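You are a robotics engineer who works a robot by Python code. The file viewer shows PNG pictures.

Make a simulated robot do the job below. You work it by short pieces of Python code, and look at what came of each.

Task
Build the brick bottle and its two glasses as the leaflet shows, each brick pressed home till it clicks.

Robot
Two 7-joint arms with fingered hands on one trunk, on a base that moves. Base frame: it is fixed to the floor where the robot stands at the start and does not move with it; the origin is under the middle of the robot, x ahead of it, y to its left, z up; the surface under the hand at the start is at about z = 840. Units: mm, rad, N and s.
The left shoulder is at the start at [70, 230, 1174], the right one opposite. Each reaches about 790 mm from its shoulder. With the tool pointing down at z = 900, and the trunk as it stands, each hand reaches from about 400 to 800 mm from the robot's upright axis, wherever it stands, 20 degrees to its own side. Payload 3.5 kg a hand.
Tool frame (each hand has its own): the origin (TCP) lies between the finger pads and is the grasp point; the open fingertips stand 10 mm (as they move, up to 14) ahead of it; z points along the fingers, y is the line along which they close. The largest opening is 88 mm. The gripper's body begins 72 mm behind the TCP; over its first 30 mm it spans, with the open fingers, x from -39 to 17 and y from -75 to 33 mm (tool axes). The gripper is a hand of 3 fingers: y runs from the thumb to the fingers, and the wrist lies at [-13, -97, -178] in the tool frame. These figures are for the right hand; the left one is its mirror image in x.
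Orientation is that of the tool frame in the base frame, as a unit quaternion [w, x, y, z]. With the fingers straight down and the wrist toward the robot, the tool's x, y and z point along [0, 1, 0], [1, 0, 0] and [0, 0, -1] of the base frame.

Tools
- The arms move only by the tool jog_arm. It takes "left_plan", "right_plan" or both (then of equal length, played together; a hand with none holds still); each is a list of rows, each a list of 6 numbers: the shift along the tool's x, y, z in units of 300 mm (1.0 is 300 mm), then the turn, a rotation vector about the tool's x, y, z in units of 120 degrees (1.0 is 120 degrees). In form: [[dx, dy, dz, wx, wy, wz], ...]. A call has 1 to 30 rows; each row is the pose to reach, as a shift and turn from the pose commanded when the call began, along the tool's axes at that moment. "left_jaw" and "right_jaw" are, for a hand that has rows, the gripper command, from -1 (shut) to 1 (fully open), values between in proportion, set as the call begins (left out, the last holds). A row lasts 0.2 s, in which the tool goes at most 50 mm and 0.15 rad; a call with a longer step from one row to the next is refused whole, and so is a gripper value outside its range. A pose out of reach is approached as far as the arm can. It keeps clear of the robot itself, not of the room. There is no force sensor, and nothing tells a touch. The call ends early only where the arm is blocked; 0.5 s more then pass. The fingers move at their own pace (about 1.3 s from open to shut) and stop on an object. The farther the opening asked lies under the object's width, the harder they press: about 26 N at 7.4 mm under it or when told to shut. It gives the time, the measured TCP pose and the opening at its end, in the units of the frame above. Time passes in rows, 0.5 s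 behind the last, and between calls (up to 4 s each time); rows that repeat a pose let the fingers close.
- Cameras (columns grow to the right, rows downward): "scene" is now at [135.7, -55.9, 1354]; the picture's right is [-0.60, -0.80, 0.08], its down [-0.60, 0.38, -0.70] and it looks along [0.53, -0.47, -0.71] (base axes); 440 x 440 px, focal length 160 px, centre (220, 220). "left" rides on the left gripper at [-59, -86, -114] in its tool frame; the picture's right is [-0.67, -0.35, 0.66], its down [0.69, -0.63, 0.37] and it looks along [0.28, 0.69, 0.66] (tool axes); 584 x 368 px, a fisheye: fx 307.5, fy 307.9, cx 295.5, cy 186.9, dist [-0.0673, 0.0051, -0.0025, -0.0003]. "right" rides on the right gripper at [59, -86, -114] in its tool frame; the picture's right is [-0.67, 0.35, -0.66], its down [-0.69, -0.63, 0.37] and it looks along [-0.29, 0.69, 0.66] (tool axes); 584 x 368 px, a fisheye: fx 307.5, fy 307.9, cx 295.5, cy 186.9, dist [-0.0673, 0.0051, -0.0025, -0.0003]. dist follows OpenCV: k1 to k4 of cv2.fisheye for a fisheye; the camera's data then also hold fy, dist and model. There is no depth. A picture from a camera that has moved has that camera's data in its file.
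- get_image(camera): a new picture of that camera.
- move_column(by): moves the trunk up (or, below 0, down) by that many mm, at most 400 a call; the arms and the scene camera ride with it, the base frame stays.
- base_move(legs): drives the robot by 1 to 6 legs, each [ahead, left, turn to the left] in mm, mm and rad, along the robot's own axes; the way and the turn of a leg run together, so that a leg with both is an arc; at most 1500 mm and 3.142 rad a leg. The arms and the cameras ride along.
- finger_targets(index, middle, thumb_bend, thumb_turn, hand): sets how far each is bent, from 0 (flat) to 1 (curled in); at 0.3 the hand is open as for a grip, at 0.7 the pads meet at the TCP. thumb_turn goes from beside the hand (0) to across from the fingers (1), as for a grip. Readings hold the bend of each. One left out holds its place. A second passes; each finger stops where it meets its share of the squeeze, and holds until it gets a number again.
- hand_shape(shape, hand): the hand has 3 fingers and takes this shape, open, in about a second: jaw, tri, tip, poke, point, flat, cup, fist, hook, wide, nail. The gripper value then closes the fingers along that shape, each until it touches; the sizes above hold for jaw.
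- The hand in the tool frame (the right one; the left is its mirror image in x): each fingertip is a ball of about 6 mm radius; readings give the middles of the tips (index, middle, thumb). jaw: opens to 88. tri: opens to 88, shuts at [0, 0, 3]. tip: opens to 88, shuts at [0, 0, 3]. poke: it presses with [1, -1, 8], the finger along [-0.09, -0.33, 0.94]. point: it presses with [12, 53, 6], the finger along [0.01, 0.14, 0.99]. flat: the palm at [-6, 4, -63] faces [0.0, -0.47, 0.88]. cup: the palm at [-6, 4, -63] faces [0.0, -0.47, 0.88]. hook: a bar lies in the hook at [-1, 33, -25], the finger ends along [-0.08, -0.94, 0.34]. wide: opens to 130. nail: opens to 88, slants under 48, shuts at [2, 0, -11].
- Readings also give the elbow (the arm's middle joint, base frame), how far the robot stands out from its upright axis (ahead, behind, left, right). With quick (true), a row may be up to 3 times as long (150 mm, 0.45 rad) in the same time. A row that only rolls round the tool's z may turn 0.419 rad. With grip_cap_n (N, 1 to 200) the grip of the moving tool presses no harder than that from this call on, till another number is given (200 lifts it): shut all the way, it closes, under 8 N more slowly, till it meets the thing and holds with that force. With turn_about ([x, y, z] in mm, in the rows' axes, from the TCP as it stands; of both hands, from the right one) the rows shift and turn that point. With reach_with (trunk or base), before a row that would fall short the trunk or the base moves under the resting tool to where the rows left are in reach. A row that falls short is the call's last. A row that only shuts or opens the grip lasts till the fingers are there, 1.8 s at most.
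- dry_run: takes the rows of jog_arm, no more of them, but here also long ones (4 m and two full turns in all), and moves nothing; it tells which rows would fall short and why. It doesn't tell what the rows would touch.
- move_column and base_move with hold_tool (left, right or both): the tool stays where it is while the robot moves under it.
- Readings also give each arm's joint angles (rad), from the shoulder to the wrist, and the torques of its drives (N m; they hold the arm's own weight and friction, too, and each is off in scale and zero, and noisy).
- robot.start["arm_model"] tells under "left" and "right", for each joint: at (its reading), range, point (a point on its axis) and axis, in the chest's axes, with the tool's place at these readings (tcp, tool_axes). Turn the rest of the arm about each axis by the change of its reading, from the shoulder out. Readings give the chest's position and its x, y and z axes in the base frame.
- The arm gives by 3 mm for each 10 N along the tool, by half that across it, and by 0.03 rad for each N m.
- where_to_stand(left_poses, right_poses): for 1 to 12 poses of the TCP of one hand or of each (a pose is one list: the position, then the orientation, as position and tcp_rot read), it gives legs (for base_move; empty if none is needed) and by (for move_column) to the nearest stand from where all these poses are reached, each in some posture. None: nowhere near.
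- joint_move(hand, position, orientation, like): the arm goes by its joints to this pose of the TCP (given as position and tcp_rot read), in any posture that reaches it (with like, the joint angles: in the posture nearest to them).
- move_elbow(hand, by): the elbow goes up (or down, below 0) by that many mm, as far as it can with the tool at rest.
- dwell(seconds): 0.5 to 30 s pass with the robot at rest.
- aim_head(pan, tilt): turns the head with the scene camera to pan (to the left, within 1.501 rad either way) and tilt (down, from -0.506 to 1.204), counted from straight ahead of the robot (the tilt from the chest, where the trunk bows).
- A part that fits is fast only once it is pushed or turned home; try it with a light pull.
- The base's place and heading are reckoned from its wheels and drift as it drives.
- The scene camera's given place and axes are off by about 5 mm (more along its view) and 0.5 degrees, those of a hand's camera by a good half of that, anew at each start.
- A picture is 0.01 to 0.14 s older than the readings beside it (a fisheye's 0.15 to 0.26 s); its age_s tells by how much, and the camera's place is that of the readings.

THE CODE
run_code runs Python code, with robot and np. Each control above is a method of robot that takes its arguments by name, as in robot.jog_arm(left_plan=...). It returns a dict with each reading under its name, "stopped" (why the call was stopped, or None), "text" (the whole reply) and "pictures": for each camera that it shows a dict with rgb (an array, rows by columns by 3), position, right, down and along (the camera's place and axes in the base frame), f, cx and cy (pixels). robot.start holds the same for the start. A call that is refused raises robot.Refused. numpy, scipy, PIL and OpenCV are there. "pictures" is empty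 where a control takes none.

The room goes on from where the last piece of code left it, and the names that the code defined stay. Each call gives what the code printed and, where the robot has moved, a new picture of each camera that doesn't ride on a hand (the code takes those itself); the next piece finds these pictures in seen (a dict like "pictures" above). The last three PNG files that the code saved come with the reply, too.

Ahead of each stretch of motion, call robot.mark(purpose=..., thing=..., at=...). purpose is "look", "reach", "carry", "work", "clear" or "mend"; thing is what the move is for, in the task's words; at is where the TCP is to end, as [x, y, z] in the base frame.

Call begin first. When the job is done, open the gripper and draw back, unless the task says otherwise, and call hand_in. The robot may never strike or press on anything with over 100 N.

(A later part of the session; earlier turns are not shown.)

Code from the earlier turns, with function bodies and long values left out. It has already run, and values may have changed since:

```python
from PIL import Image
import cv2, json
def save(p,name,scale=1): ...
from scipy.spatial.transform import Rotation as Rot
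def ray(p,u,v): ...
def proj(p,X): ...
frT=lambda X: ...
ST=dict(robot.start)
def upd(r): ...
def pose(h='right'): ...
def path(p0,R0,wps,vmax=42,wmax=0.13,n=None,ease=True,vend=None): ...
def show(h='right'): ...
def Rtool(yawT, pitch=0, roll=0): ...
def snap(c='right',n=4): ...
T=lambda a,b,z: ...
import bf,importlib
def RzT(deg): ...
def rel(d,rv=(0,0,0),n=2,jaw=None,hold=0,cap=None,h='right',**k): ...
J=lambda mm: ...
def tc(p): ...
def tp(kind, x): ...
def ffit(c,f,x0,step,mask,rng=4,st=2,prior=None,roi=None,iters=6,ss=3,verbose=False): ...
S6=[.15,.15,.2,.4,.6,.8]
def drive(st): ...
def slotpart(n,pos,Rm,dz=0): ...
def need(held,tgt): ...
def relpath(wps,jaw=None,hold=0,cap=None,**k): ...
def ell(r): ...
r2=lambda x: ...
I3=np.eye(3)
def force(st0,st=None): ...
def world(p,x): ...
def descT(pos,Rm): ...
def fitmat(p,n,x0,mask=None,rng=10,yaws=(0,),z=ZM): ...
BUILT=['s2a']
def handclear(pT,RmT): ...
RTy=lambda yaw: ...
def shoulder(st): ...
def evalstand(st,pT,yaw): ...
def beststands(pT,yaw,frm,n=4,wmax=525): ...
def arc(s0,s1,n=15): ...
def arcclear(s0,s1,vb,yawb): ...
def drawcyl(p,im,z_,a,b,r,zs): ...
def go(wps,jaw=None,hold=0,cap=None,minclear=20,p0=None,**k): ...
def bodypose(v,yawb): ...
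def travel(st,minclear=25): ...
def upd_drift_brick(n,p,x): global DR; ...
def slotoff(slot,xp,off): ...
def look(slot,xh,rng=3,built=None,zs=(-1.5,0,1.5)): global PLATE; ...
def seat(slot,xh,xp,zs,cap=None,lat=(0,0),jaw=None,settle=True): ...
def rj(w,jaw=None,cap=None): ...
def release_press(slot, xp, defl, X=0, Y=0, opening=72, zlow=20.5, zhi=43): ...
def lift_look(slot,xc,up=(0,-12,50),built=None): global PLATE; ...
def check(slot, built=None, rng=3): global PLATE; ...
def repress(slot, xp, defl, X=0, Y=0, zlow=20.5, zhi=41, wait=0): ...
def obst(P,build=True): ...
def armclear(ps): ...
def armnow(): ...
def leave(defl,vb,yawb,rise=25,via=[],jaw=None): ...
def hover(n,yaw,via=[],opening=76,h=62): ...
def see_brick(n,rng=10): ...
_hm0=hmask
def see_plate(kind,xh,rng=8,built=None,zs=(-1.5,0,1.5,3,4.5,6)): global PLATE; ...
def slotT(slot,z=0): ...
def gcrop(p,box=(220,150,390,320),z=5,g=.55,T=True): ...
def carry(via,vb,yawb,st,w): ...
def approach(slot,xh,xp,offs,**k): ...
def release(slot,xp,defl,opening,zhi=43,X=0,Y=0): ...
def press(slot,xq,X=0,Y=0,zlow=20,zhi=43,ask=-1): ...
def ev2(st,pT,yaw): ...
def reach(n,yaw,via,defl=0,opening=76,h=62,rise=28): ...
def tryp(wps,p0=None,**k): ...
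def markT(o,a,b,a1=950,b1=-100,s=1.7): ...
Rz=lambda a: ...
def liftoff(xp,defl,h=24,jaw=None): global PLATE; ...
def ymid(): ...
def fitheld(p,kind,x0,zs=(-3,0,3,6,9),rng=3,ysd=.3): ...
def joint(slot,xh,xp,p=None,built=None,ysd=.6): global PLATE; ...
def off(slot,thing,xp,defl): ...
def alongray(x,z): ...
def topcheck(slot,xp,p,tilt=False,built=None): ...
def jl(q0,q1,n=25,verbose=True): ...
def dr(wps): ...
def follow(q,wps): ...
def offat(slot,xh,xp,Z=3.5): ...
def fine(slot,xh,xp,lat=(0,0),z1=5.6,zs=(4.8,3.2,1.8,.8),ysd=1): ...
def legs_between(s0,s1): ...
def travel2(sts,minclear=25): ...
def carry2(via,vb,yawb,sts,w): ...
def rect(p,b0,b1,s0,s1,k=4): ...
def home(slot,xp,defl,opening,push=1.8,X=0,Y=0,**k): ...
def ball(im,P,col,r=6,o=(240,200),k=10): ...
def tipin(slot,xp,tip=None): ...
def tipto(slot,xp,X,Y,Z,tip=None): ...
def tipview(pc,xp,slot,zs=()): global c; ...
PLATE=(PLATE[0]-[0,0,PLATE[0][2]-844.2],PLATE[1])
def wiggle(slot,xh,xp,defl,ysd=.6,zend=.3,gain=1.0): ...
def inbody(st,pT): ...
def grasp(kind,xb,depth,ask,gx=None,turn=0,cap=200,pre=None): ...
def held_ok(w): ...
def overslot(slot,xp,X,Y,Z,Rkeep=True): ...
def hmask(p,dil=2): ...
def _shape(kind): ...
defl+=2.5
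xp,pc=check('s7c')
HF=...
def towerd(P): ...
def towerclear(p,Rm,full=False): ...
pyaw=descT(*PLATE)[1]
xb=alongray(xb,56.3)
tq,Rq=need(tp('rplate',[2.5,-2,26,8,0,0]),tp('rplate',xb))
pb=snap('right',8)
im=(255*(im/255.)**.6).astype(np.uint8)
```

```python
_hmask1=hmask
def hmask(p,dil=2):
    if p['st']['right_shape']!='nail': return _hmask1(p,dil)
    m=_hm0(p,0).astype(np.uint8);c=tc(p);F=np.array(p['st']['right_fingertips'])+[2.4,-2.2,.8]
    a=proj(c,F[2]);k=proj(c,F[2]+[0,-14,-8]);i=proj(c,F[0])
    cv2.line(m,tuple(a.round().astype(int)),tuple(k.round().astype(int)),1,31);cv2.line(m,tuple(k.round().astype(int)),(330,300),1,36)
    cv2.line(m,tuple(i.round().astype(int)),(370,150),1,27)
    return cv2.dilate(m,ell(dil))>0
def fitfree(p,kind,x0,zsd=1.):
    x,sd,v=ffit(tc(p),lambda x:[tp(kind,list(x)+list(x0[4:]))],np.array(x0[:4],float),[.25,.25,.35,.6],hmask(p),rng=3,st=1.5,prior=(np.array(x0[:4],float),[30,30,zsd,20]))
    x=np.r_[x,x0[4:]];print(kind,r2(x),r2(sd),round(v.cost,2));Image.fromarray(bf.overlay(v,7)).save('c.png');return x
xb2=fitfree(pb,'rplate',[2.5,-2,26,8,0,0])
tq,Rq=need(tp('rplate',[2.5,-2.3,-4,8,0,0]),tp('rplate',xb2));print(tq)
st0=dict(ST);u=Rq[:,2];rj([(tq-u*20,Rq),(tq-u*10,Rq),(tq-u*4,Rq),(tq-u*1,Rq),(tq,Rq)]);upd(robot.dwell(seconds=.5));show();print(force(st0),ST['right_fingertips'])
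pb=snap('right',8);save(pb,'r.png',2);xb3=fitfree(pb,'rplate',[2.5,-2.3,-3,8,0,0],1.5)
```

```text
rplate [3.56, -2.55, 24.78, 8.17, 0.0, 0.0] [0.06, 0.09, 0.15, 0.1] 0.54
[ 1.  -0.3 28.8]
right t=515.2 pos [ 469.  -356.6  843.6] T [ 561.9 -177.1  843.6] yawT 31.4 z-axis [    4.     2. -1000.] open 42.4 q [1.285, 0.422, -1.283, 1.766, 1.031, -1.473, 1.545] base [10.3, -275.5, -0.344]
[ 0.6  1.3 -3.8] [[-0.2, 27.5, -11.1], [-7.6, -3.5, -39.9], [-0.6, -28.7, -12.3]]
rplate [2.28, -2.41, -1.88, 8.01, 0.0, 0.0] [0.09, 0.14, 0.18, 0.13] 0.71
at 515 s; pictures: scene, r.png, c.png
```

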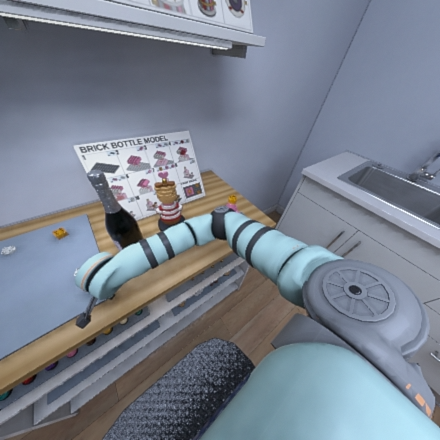

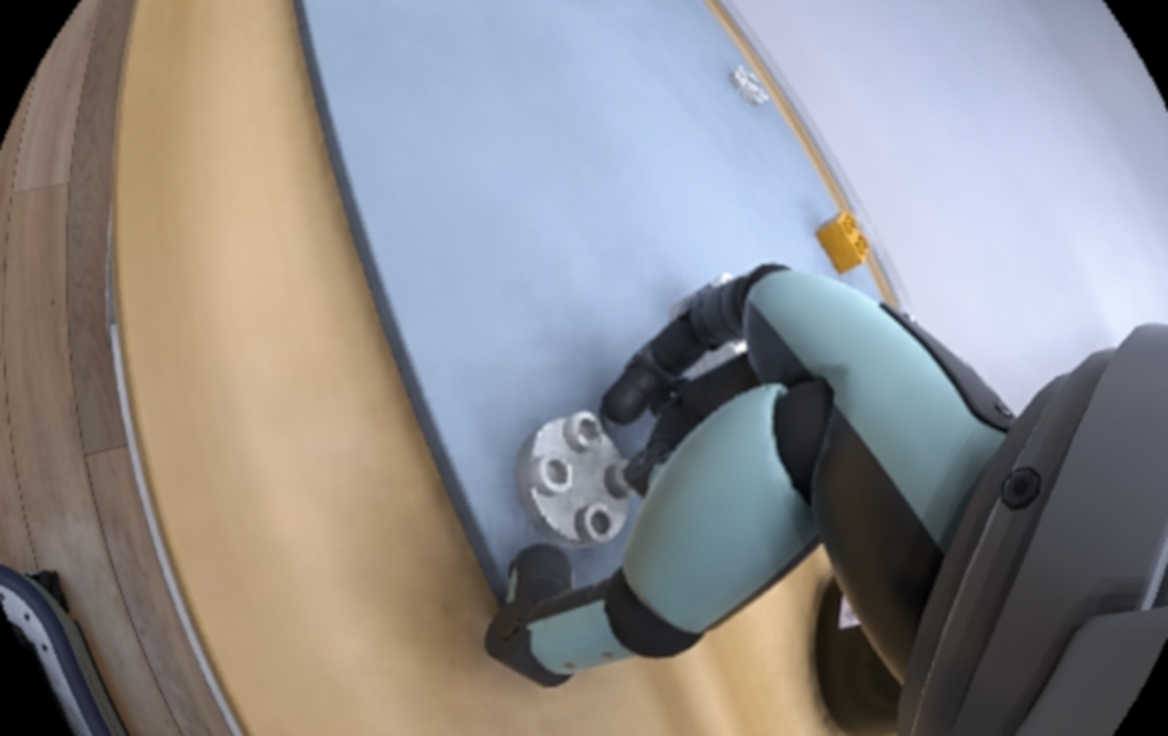

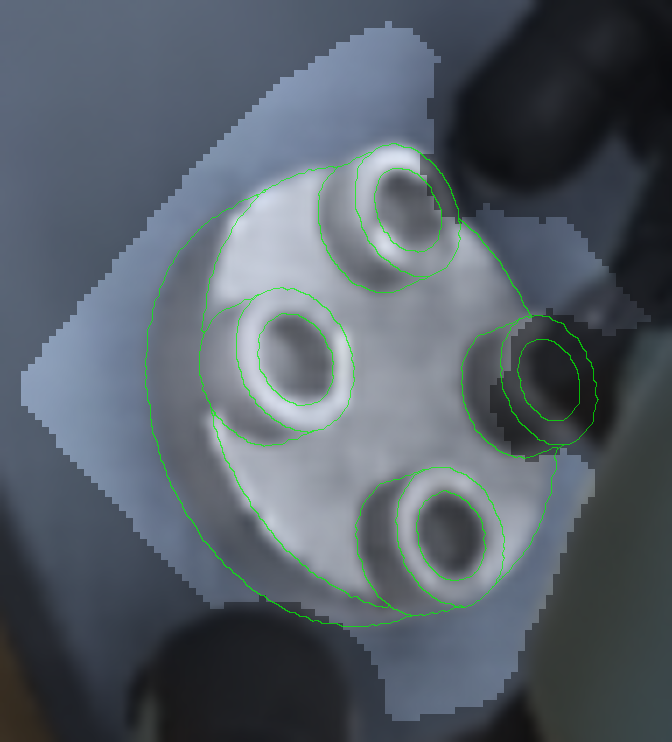

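```python
rel([0,0,0],n=1,jaw=-1,cap=5);show();print(ST['right_fingertips'])
pb=snap('right',4);save(pb,'r1.png',2)
robot.mark(purpose='carry',thing='white round plate',at=list(frT(slotT('s8f',0))))
rj([(np.array([0,0,-z]),I3) for z in(3,9,17,25)]);upd(robot.dwell(seconds=.5));show();print(ST['right_fingertips'])
pb=snap('right',8);save(pb,'r.png',2)
def fitplate(p,x0,rng=3):
    x,sd,v=ffit(tc(p),lambda x:[tp('rplate',x)],np.array(x0,float),S6,hmask(p),rng=rng,st=1.5,iters=10);print('held',r2(x),r2(sd),round(v.cost,2));Image.fromarray(bf.overlay(v,7)).save('c.png');return x
xh=fitplate(pb,[2.3,-2.4,-3,8,0,0])
```

```text
right t=515.9 pos [ 466.7 -356.5  842.8] T [ 559.7 -177.8  842.8] yawT 31.3 z-axis [    5.     3. -1000.] open 33.4 q [1.283, 0.422, -1.283, 1.766, 1.028, -1.471, 1.546] base [10.3, -275.5, -0.344]
[[1.2, 20.1, -11.0], [-7.6, -3.5, -39.9], [0.8, -23.1, -12.5]]
right t=517.7 pos [ 467.7 -354.8  867.8] T [ 560.1 -175.8  867.8] yawT 31.3 z-axis [    5.     3. -1000.] open 24.7 q [1.321, 0.438, -1.253, 1.805, 1.094, -1.525, 1.566] base [10.3, -275.5, -0.344]
[[2.1, 18.3, -9.9], [-7.1, -2.9, -47.0], [1.6, -21.4, -11.2]]
held [1.14, -0.9, -0.13, 6.02, -10.97, -4.34] [0.36, 0.55, 0.62, 0.5, 0.86, 0.75] 1.12
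at 518 s; pictures: scene, r1.png, r.png, c.png
```

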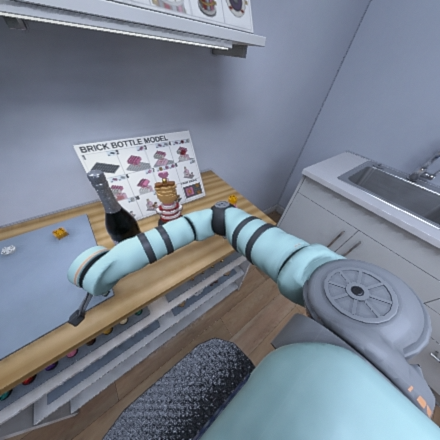

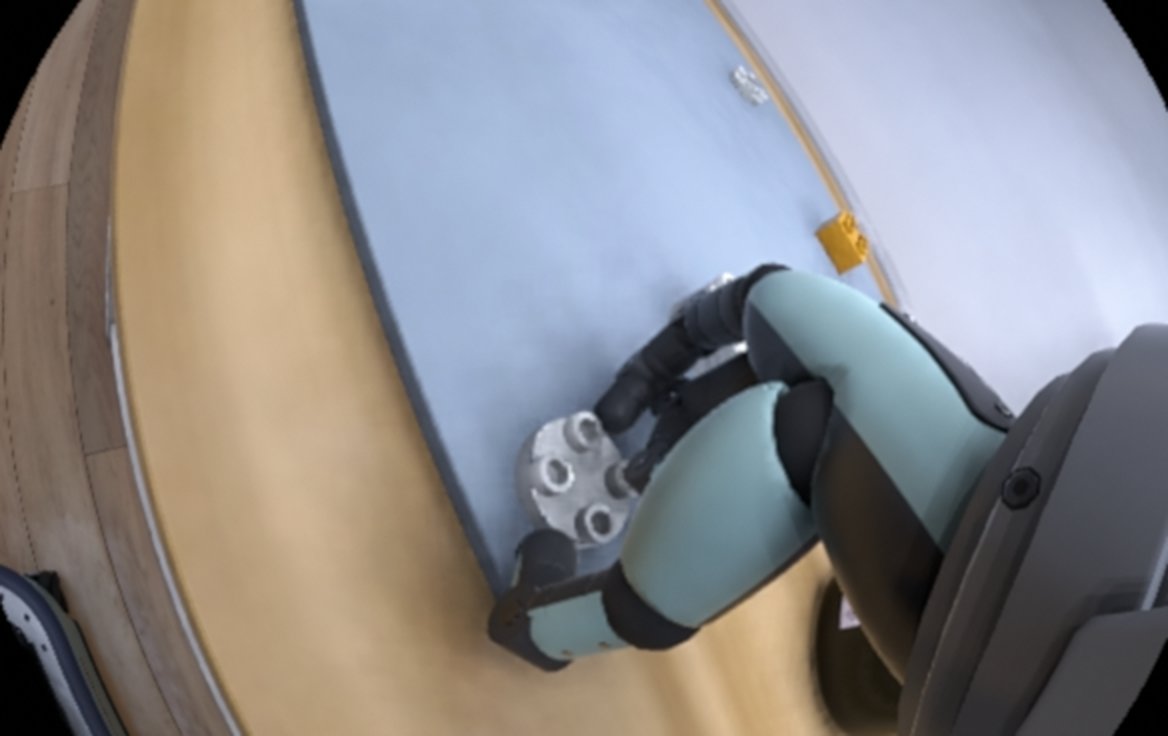

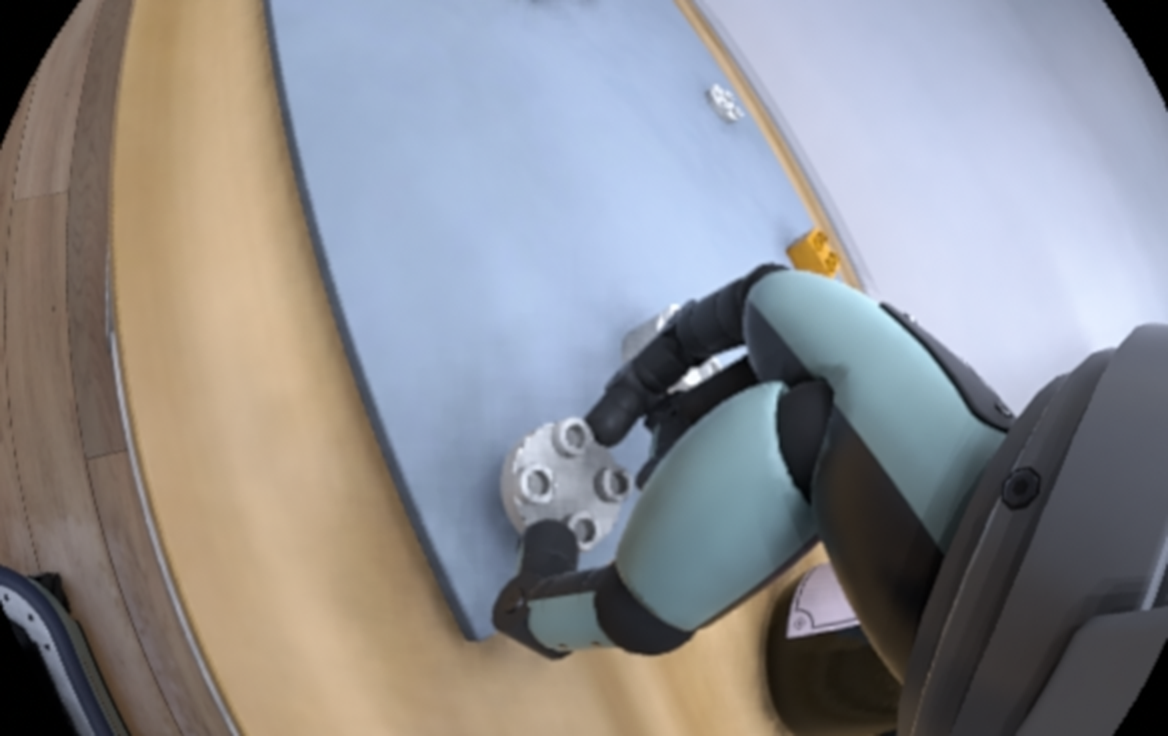

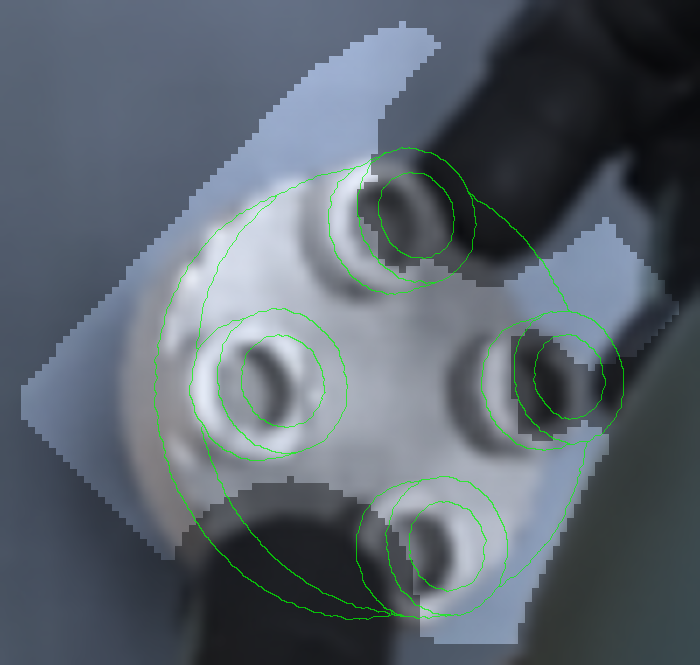

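```python
def fitplate(p,x0,show_=True):
    c=tc(p);m=hmask(p);res=[]
    v=bf.View(c,ray,proj,[tp('rplate',np.array(x0)+[0,0,z,0,0,0]) for z in(-3,5)],mask=m,ss=1,margin=12,hp=8)
    for dx in np.arange(-4,4.1,1.):
        for dz in np.arange(-3,6.1,1.):
            y=np.array(x0,float)+[dx,0,dz,0,0,0];v.lin([tp('rplate',y)]);res.append((np.mean(np.linalg.norm(v.r,axis=1)**1.3),y))
    res.sort(key=lambda r:r[0]);out=[]
    for _,y in res[:3]:
        x,sd,v=ffit(c,lambda x:[tp('rplate',x)],y,S6,m,rng=0,iters=14);out.append((v.cost,x,sd,v));print('held',r2(x),r2(sd),round(v.cost,3))
    _,x,sd,v=min(out,key=lambda o:o[0]);Image.fromarray(bf.overlay(v,7)).save('c.png');return x
xh=fitplate(pb,[3.5,-3,0,6,0,0])
```

```text
held [2.49, -2.41, 1.52, 5.74, -8.9, -2.27] [0.18, 0.25, 0.29, 0.21, 0.37, 0.35] 0.753
held [2.47, -2.37, 1.6, 5.71, -8.77, -2.25] [0.18, 0.25, 0.29, 0.21, 0.37, 0.35] 0.747
held [2.52, -2.42, 1.5, 5.72, -8.9, -2.2] [0.18, 0.25, 0.28, 0.21, 0.36, 0.36] 0.753
at 518 s; pictures: c.png
```

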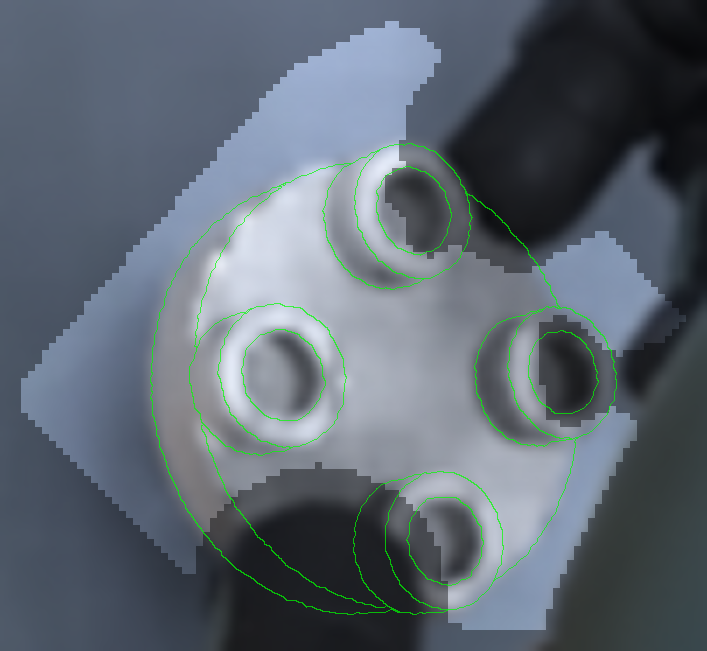

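```python
robot.mark(purpose='mend',thing='white round plate',at=list(pose()[0]-[0,0,22]))
st0=dict(ST);rj([(np.array([0,0,z]),I3) for z in(8,15,19,21,22.2)]);upd(robot.dwell(seconds=.5));show();print(force(st0),ST['right_fingertips'])
pb=snap('right',8);save(pb,'r.png',2);xh=fitplate(pb,[2.5,-2.5,-1,6,0,0])
```

```text
right t=519.4 pos [ 466.3 -356.8  848.2] T [ 559.5 -178.2  848.2] yawT 31.4 z-axis [    5.     3. -1000.] open 25.7 q [1.286, 0.422, -1.272, 1.772, 1.04, -1.484, 1.545] base [10.3, -275.5, -0.344]
[ 1.1  1.4 -5.3] [[1.7, 19.7, -10.1], [-7.1, -2.9, -47.0], [1.2, -19.5, -11.4]]
held [2.74, -2.04, 0.82, 5.66, -4.81, 0.6] [0.15, 0.21, 0.24, 0.16, 0.26, 0.25] 0.652
held [2.71, -1.98, 0.86, 5.6, -4.84, 0.56] [0.14, 0.2, 0.23, 0.15, 0.26, 0.24] 0.645
held [2.68, -1.94, 0.91, 5.65, -4.83, 0.5] [0.14, 0.21, 0.23, 0.15, 0.26, 0.24] 0.644
at 519 s; pictures: scene, r.png, c.png
```

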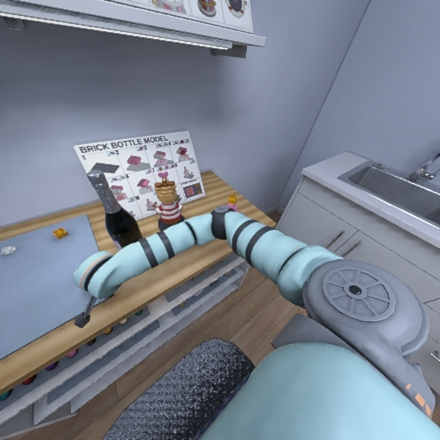

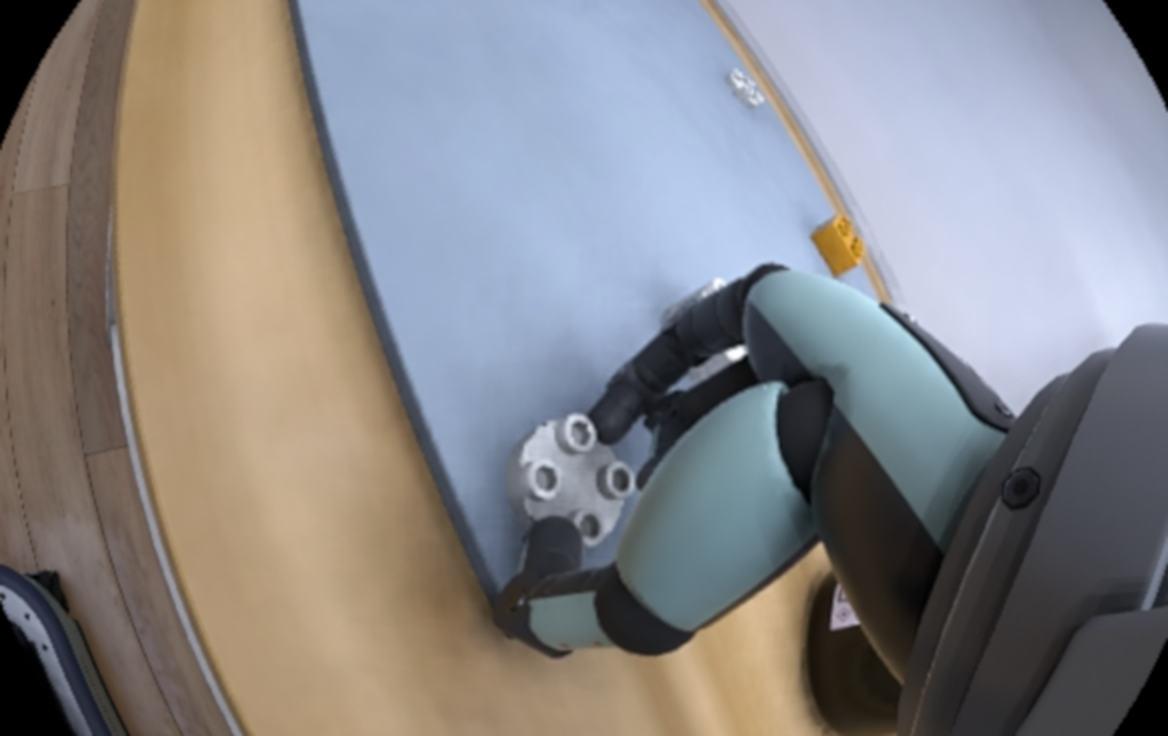

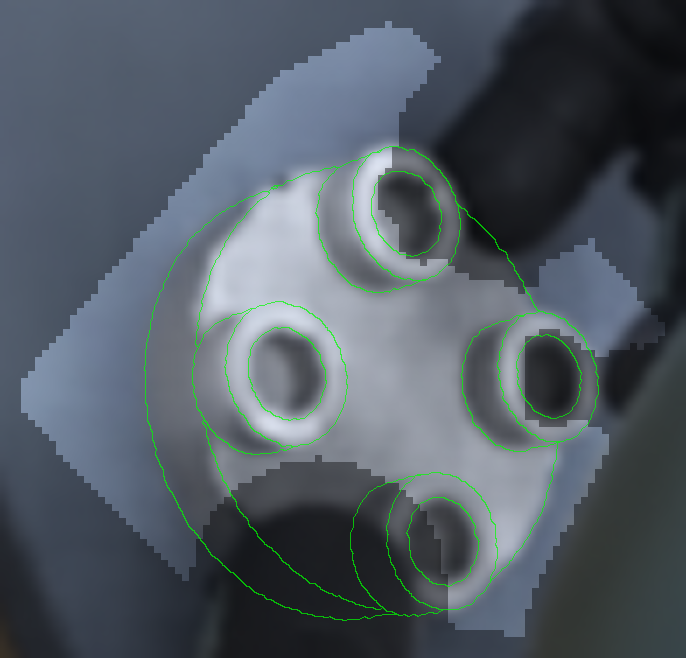

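```python
rj([(np.array([0,0,-3.2]),I3)]*2)
rel([0,0,0],n=1,jaw=J(42))
st0=dict(ST);rj([(np.array([0,0,z]),I3) for z in(2.5,4.2,4.9)]);upd(robot.dwell(seconds=.5));show();print(force(st0),ST['right_fingertips'])
pb=snap('right',8);save(pb,'r.png',2);xb3=fitfree(pb,'rplate',[2.5,-2.3,-2,6,0,0],1.5)
```

```text
right t=522.4 pos [ 466.2 -358.3  843.4] T [ 559.9 -179.6  843.4] yawT 31.3 z-axis [    5.     3. -1000.] open 41.8 q [1.279, 0.422, -1.276, 1.77, 1.03, -1.478, 1.543] base [10.3, -275.5, -0.344]
[ 1.1  0.9 -1.8] [[0.4, 26.8, -11.2], [-8.3, -2.3, -40.4], [1.0, -28.1, -11.1]]
rplate [2.62, -3.11, -1.49, 6.7, 0.0, 0.0] [0.08, 0.12, 0.15, 0.12] 0.66
at 522 s; pictures: scene, r.png, c.png
```

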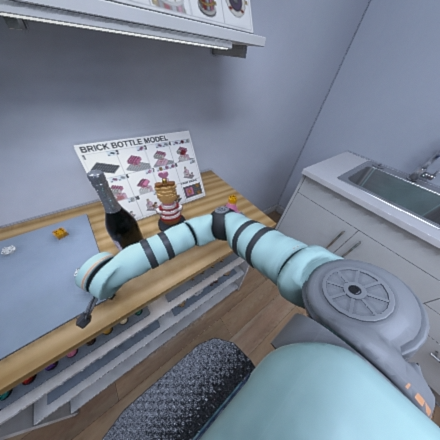

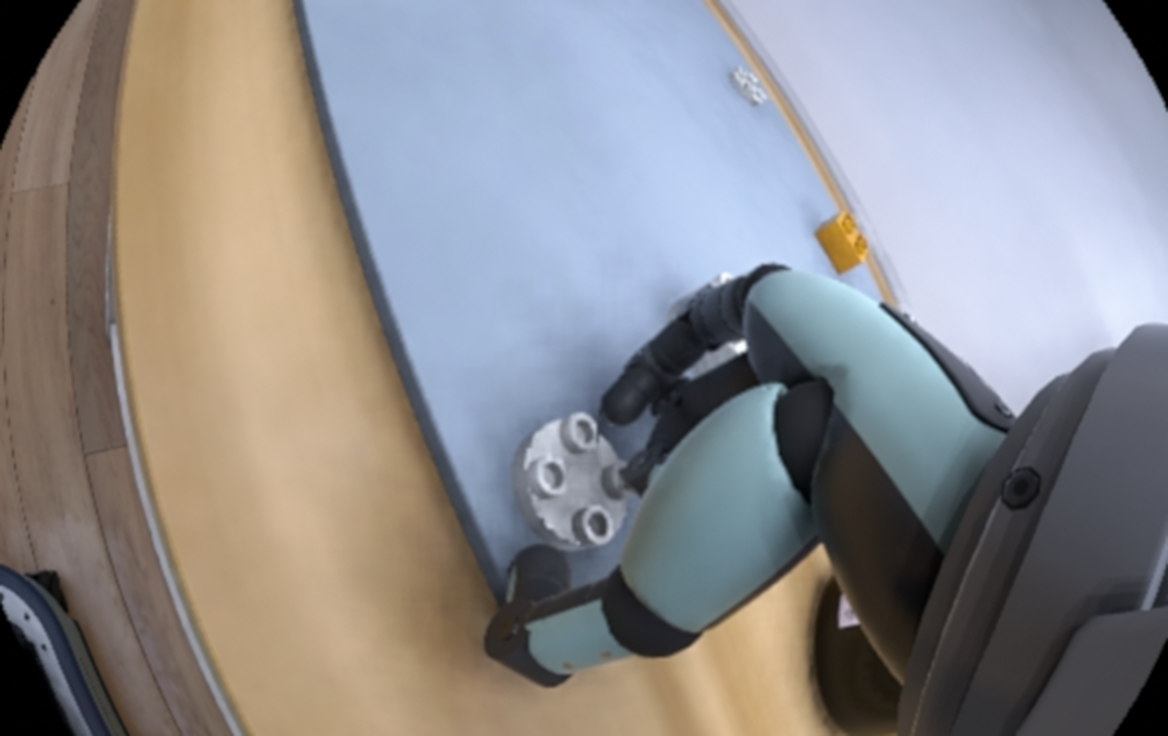

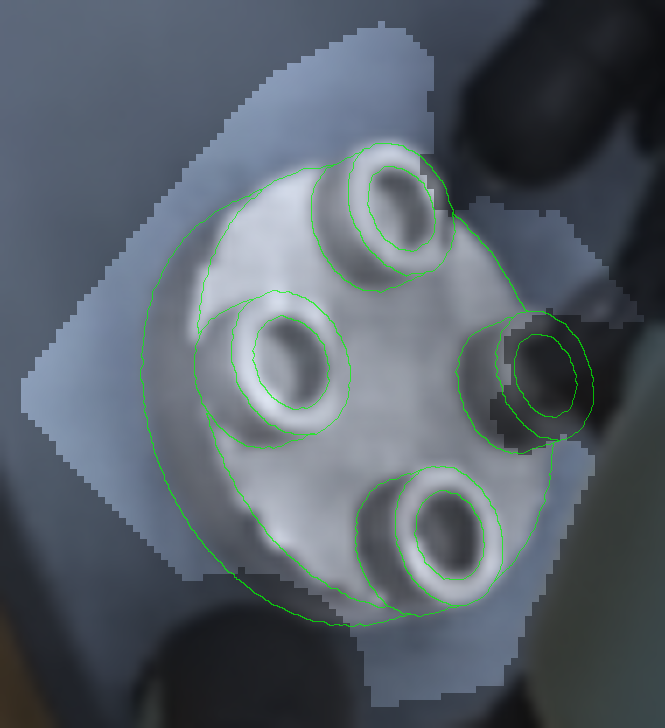

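```python
rel([0,0,0],n=1,hold=6,jaw=-1,cap=5);show();print(ST['right_fingertips'])
pb=snap('right',8);save(pb,'r.png',2);xh=fitplate(pb,[2.5,-2.5,-2,6.5,0,0])
```

```text
right t=524.0 pos [ 466.3 -358.4  843.1] T [ 560.  -179.7  843.1] yawT 31.4 z-axis [    5.     3. -1000.] open 26.9 q [1.278, 0.422, -1.276, 1.77, 1.026, -1.477, 1.543] base [10.3, -275.5, -0.344]
[[1.8, 19.0, -11.5], [-7.5, -2.5, -46.1], [2.1, -21.4, -11.5]]
held [3.54, -3.35, -2.32, 6.24, 1.1, -0.66] [0.13, 0.19, 0.22, 0.19, 0.24, 0.24] 0.634
held [3.57, -3.39, -2.35, 6.21, 1.15, -0.6] [0.13, 0.19, 0.21, 0.19, 0.24, 0.25] 0.635
held [3.54, -3.36, -2.32, 6.25, 1.11, -0.72] [0.13, 0.19, 0.21, 0.19, 0.24, 0.25] 0.634
at 524 s; pictures: scene, r.png, c.png
```

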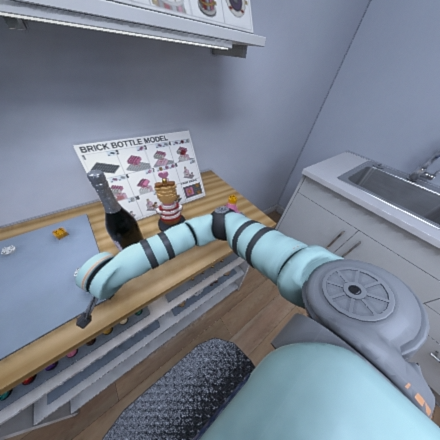

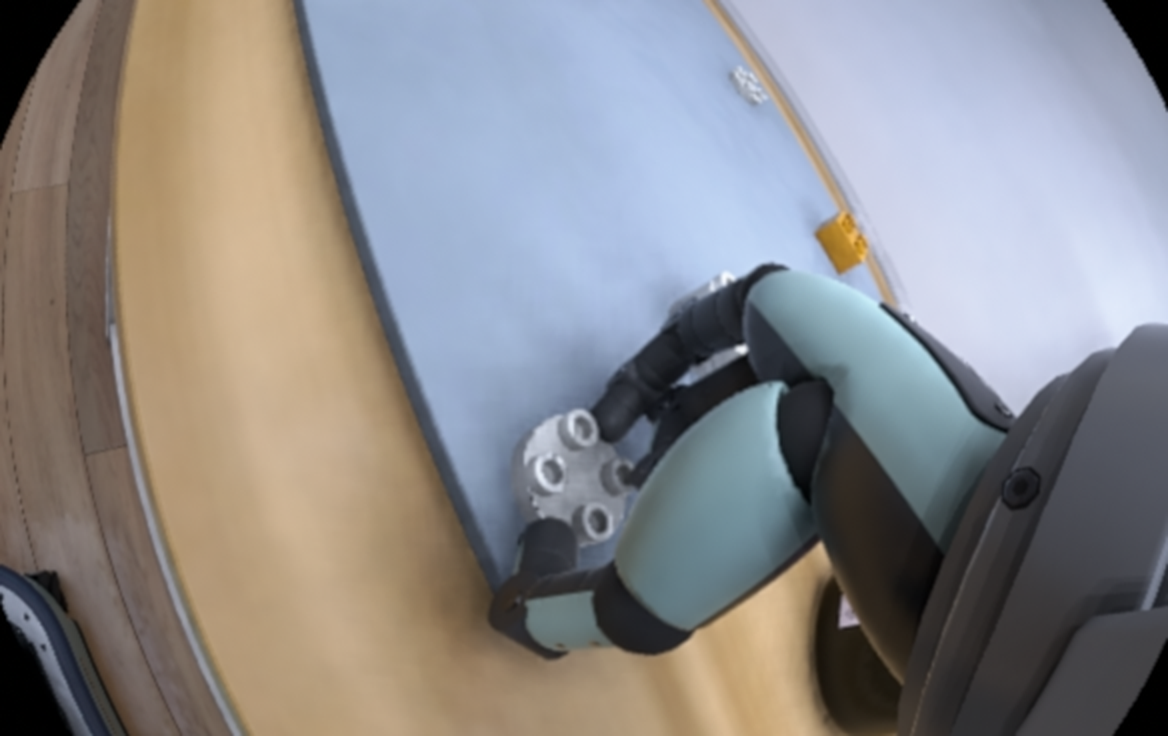

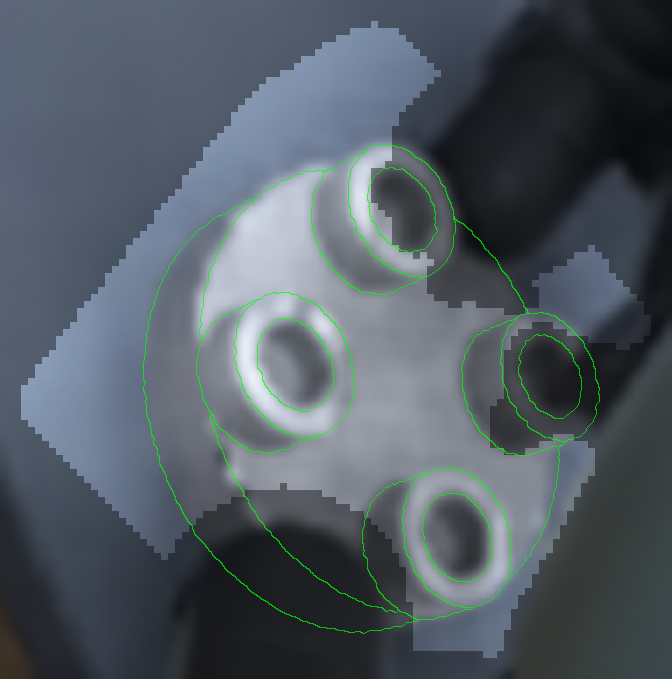

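```python
robot.mark(purpose='carry',thing='white round plate',at=list(frT(slotT('s8f',0))))
rj([(np.array([0,0,-z]),I3) for z in(3,9,17,25,25)]);show();print(ST['right_fingertips'])
pb=snap('right',8);save(pb,'r.png',2);xh=fitplate(pb,xh)
```

```text
right t=525.2 pos [ 468.7 -357.1  868.8] T [ 561.8 -177.7  868.8] yawT 31.4 z-axis [    8.     4. -1000.] open 26.0 q [1.318, 0.438, -1.246, 1.803, 1.094, -1.527, 1.559] base [10.3, -275.5, -0.344]
[[1.9, 17.6, -11.2], [-7.0, -2.5, -47.2], [2.1, -21.4, -11.5]]
held [3.03, -1.95, 0.66, 5.3, -6.89, -1.79] [0.18, 0.27, 0.29, 0.22, 0.39, 0.35] 0.766
held [3.04, -1.93, 0.67, 5.26, -6.93, -1.74] [0.18, 0.26, 0.29, 0.21, 0.39, 0.35] 0.764
held [3.03, -1.9, 0.69, 5.2, -6.97, -1.68] [0.18, 0.26, 0.29, 0.22, 0.39, 0.34] 0.765
at 525 s; pictures: scene, r.png, c.png
```

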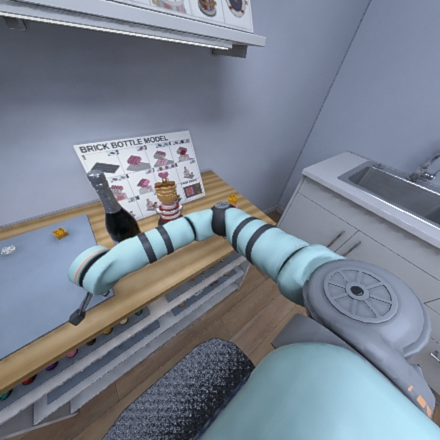

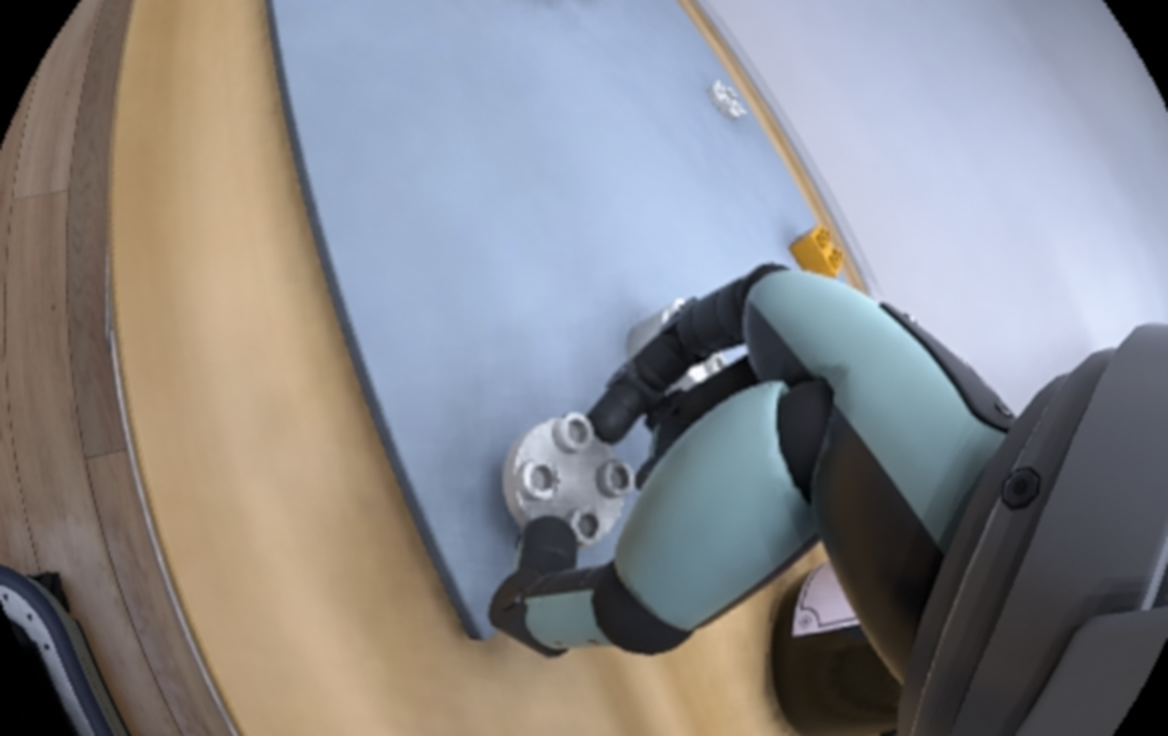

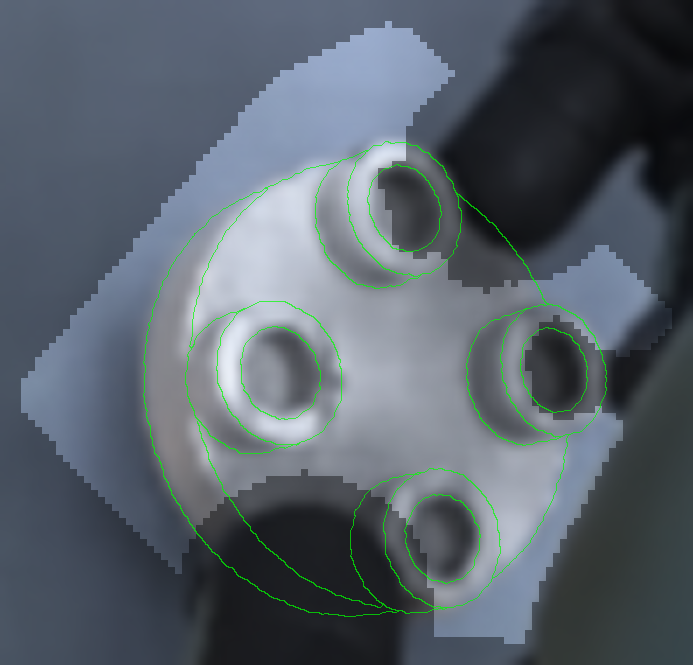

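```python
upd(robot.dwell(seconds=2));print(ST['right_opening'],ST['right_fingertips'])
pb=snap('right',8);xh=fitplate(pb,xh)
im=cv2.resize(pb['rgb'][190:300,235:335],None,fx=10,fy=10,interpolation=cv2.INTER_CUBIC);Image.fromarray((255*(im/255.)**.6).astype(np.uint8)).save('z.png')
```

```text
26.0 [[1.9, 17.6, -11.2], [-7.0, -2.5, -47.2], [2.1, -21.4, -11.5]]
held [3.05, -2.02, 0.57, 5.49, -6.86, -1.99] [0.19, 0.28, 0.31, 0.24, 0.4, 0.36] 0.734
held [3.03, -1.98, 0.63, 5.5, -6.92, -1.97] [0.19, 0.29, 0.31, 0.24, 0.39, 0.37] 0.733
held [3.04, -1.99, 0.6, 5.44, -6.88, -1.99] [0.19, 0.28, 0.31, 0.24, 0.38, 0.36] 0.735
at 527 s; pictures: scene, c.png, z.png
```

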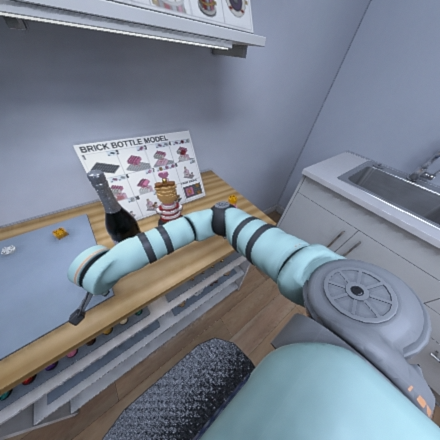

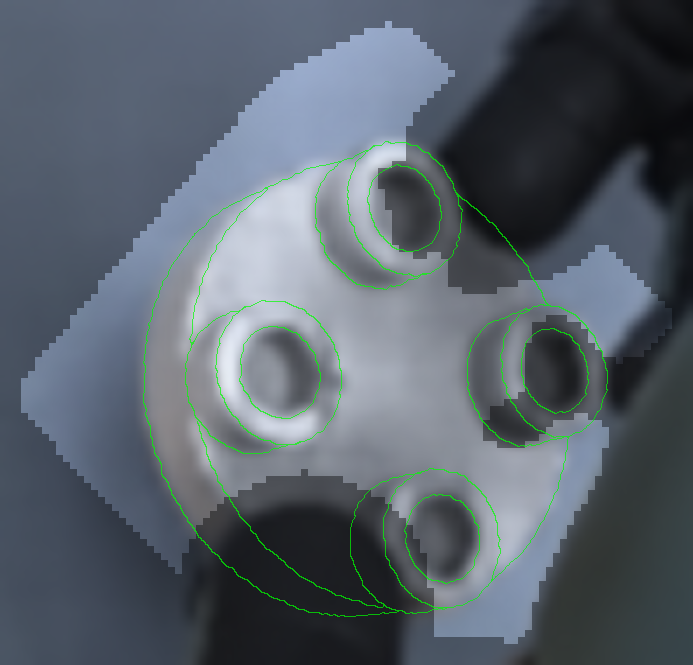

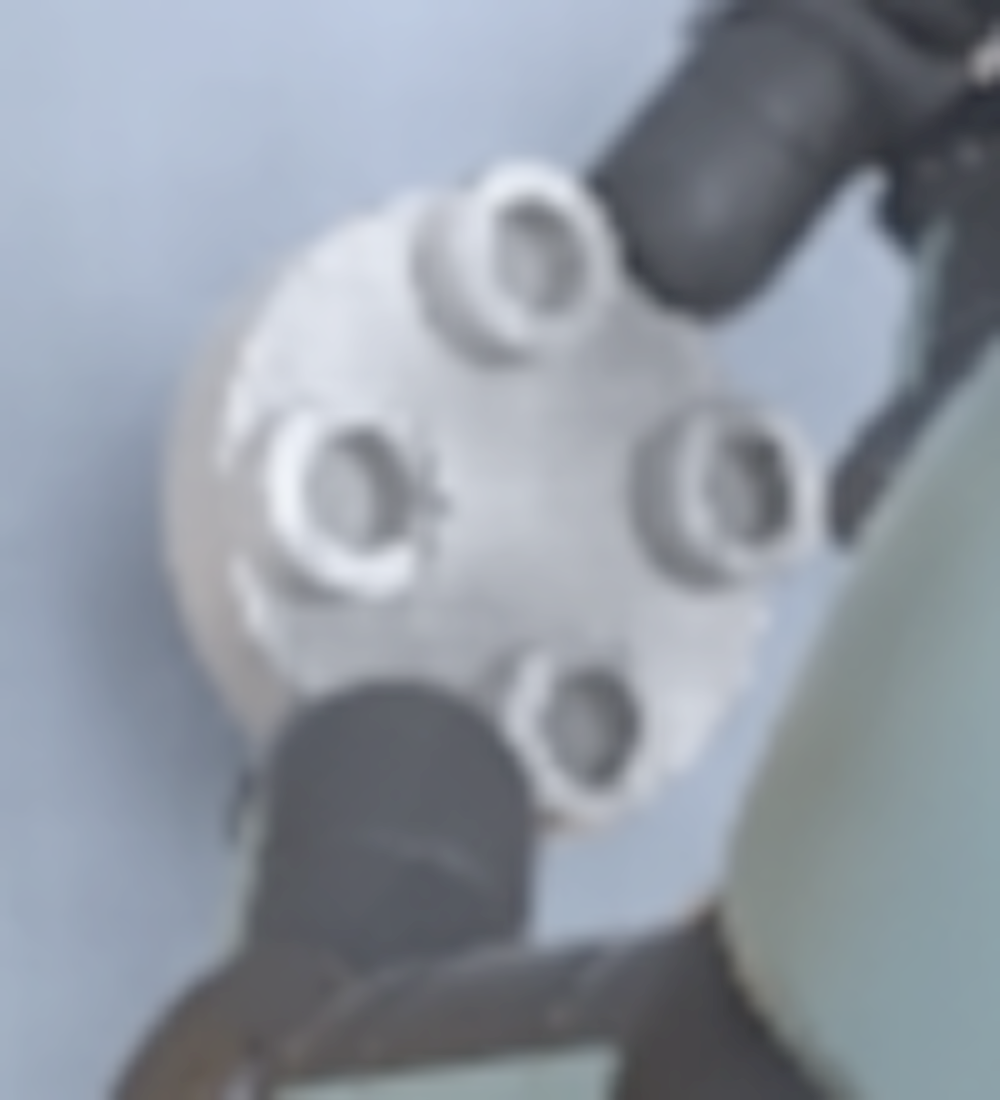

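```python
def toolfor(slot,xh,off,near=None):
    k,pos,Rk=slotpart(slot,PLATE[0],PLATE[1]);pos=pos+PLATE[1]@np.array(off,float);_,ph,Rh=tp(k,xh)
    near=Rtool(descT(*PLATE)[1]) if near is None else near
    Rm=min([Rk@RzZ(s)@Rh.T for s in(0,90,180,270)],key=lambda r:Rot.from_matrix(near.T@r).magnitude());return pos-Rm@ph,Rm
RzZ=lambda s:Rot.from_euler('z',s,degrees=True).as_matrix()
def go2(wps,mint=12,**k):
    p,Rm=pose();pp_,RR_=path(p,Rm,wps,vmax=8,wmax=.03);tcl=min(towerclear(a,b,True) for a,b in zip(pp_,RR_));print('tower clear',tcl)
    if tcl[0]<mint: raise RuntimeError('tower')
    return go(wps,**k)
PLATE=(PLATE[0]-[0,0,PLATE[0][2]-844.2],RzT(descT(*PLATE)[1]))
print([towerclear(*toolfor('s8f',xh,(x,0,z)),True) for x,z in[(20,100),(20,45),(0,9),(0,3.5)]])
p,Rm=pose();e=toolfor('s8f',xh,(18,0,45))
w=[(p+[0,0,30],Rm),(T(548,-290,950),Rtool(24)),bodypose([438,-210,1005],15),(T(548,-610,1038),Rtool(8)),(T(566,-722,1030),e[1]),toolfor('s8f',xh,(24,0,120)),e]
go2(w,vmax=36);upd(robot.dwell(seconds=.5));show();print(ST['right_fingertips'])
pc=snap('right',8);save(pc,'r.png',2);xh=fitplate(pc,xh)
```

```text
[(63, 0), (31, 17), (13, 17), (12, 17)]
tower clear (24, 0)
rows 23 clear 33 elbow [ 237.7 -789.2 1174.6]
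right t=532.5 pos [ 290.4 -909.1  889.2] T [ 580.6 -757.4  889.2] yawT 1.1 z-axis [-109.   69. -992.] open 25.7 q [0.768, 1.702, -0.955, 1.642, 1.85, -0.794, 0.398] base [10.3, -275.5, -0.344]
right t=533.0 pos [ 291.7 -906.3  888.6] T [ 580.9 -754.4  888.6] yawT 1.1 z-axis [-109.   69. -992.] open 25.7 q [0.77, 1.7, -0.955, 1.642, 1.848, -0.796, 0.401] base [10.3, -275.5, -0.344]
[[1.9, 17.6, -11.2], [-7.0, -2.5, -47.2], [2.1, -21.4, -11.5]]
held [3.43, -2.02, 0.64, 3.93, -9.01, -0.26] [0.12, 0.23, 0.25, 0.2, 0.43, 0.32] 0.705
held [3.43, -2.01, 0.65, 3.91, -9.04, -0.22] [0.12, 0.23, 0.25, 0.2, 0.44, 0.32] 0.702
held [3.42, -2.02, 0.66, 3.9, -9.01, -0.28] [0.12, 0.24, 0.25, 0.2, 0.45, 0.33] 0.705
at 533 s; pictures: scene, r.png, c.png
```

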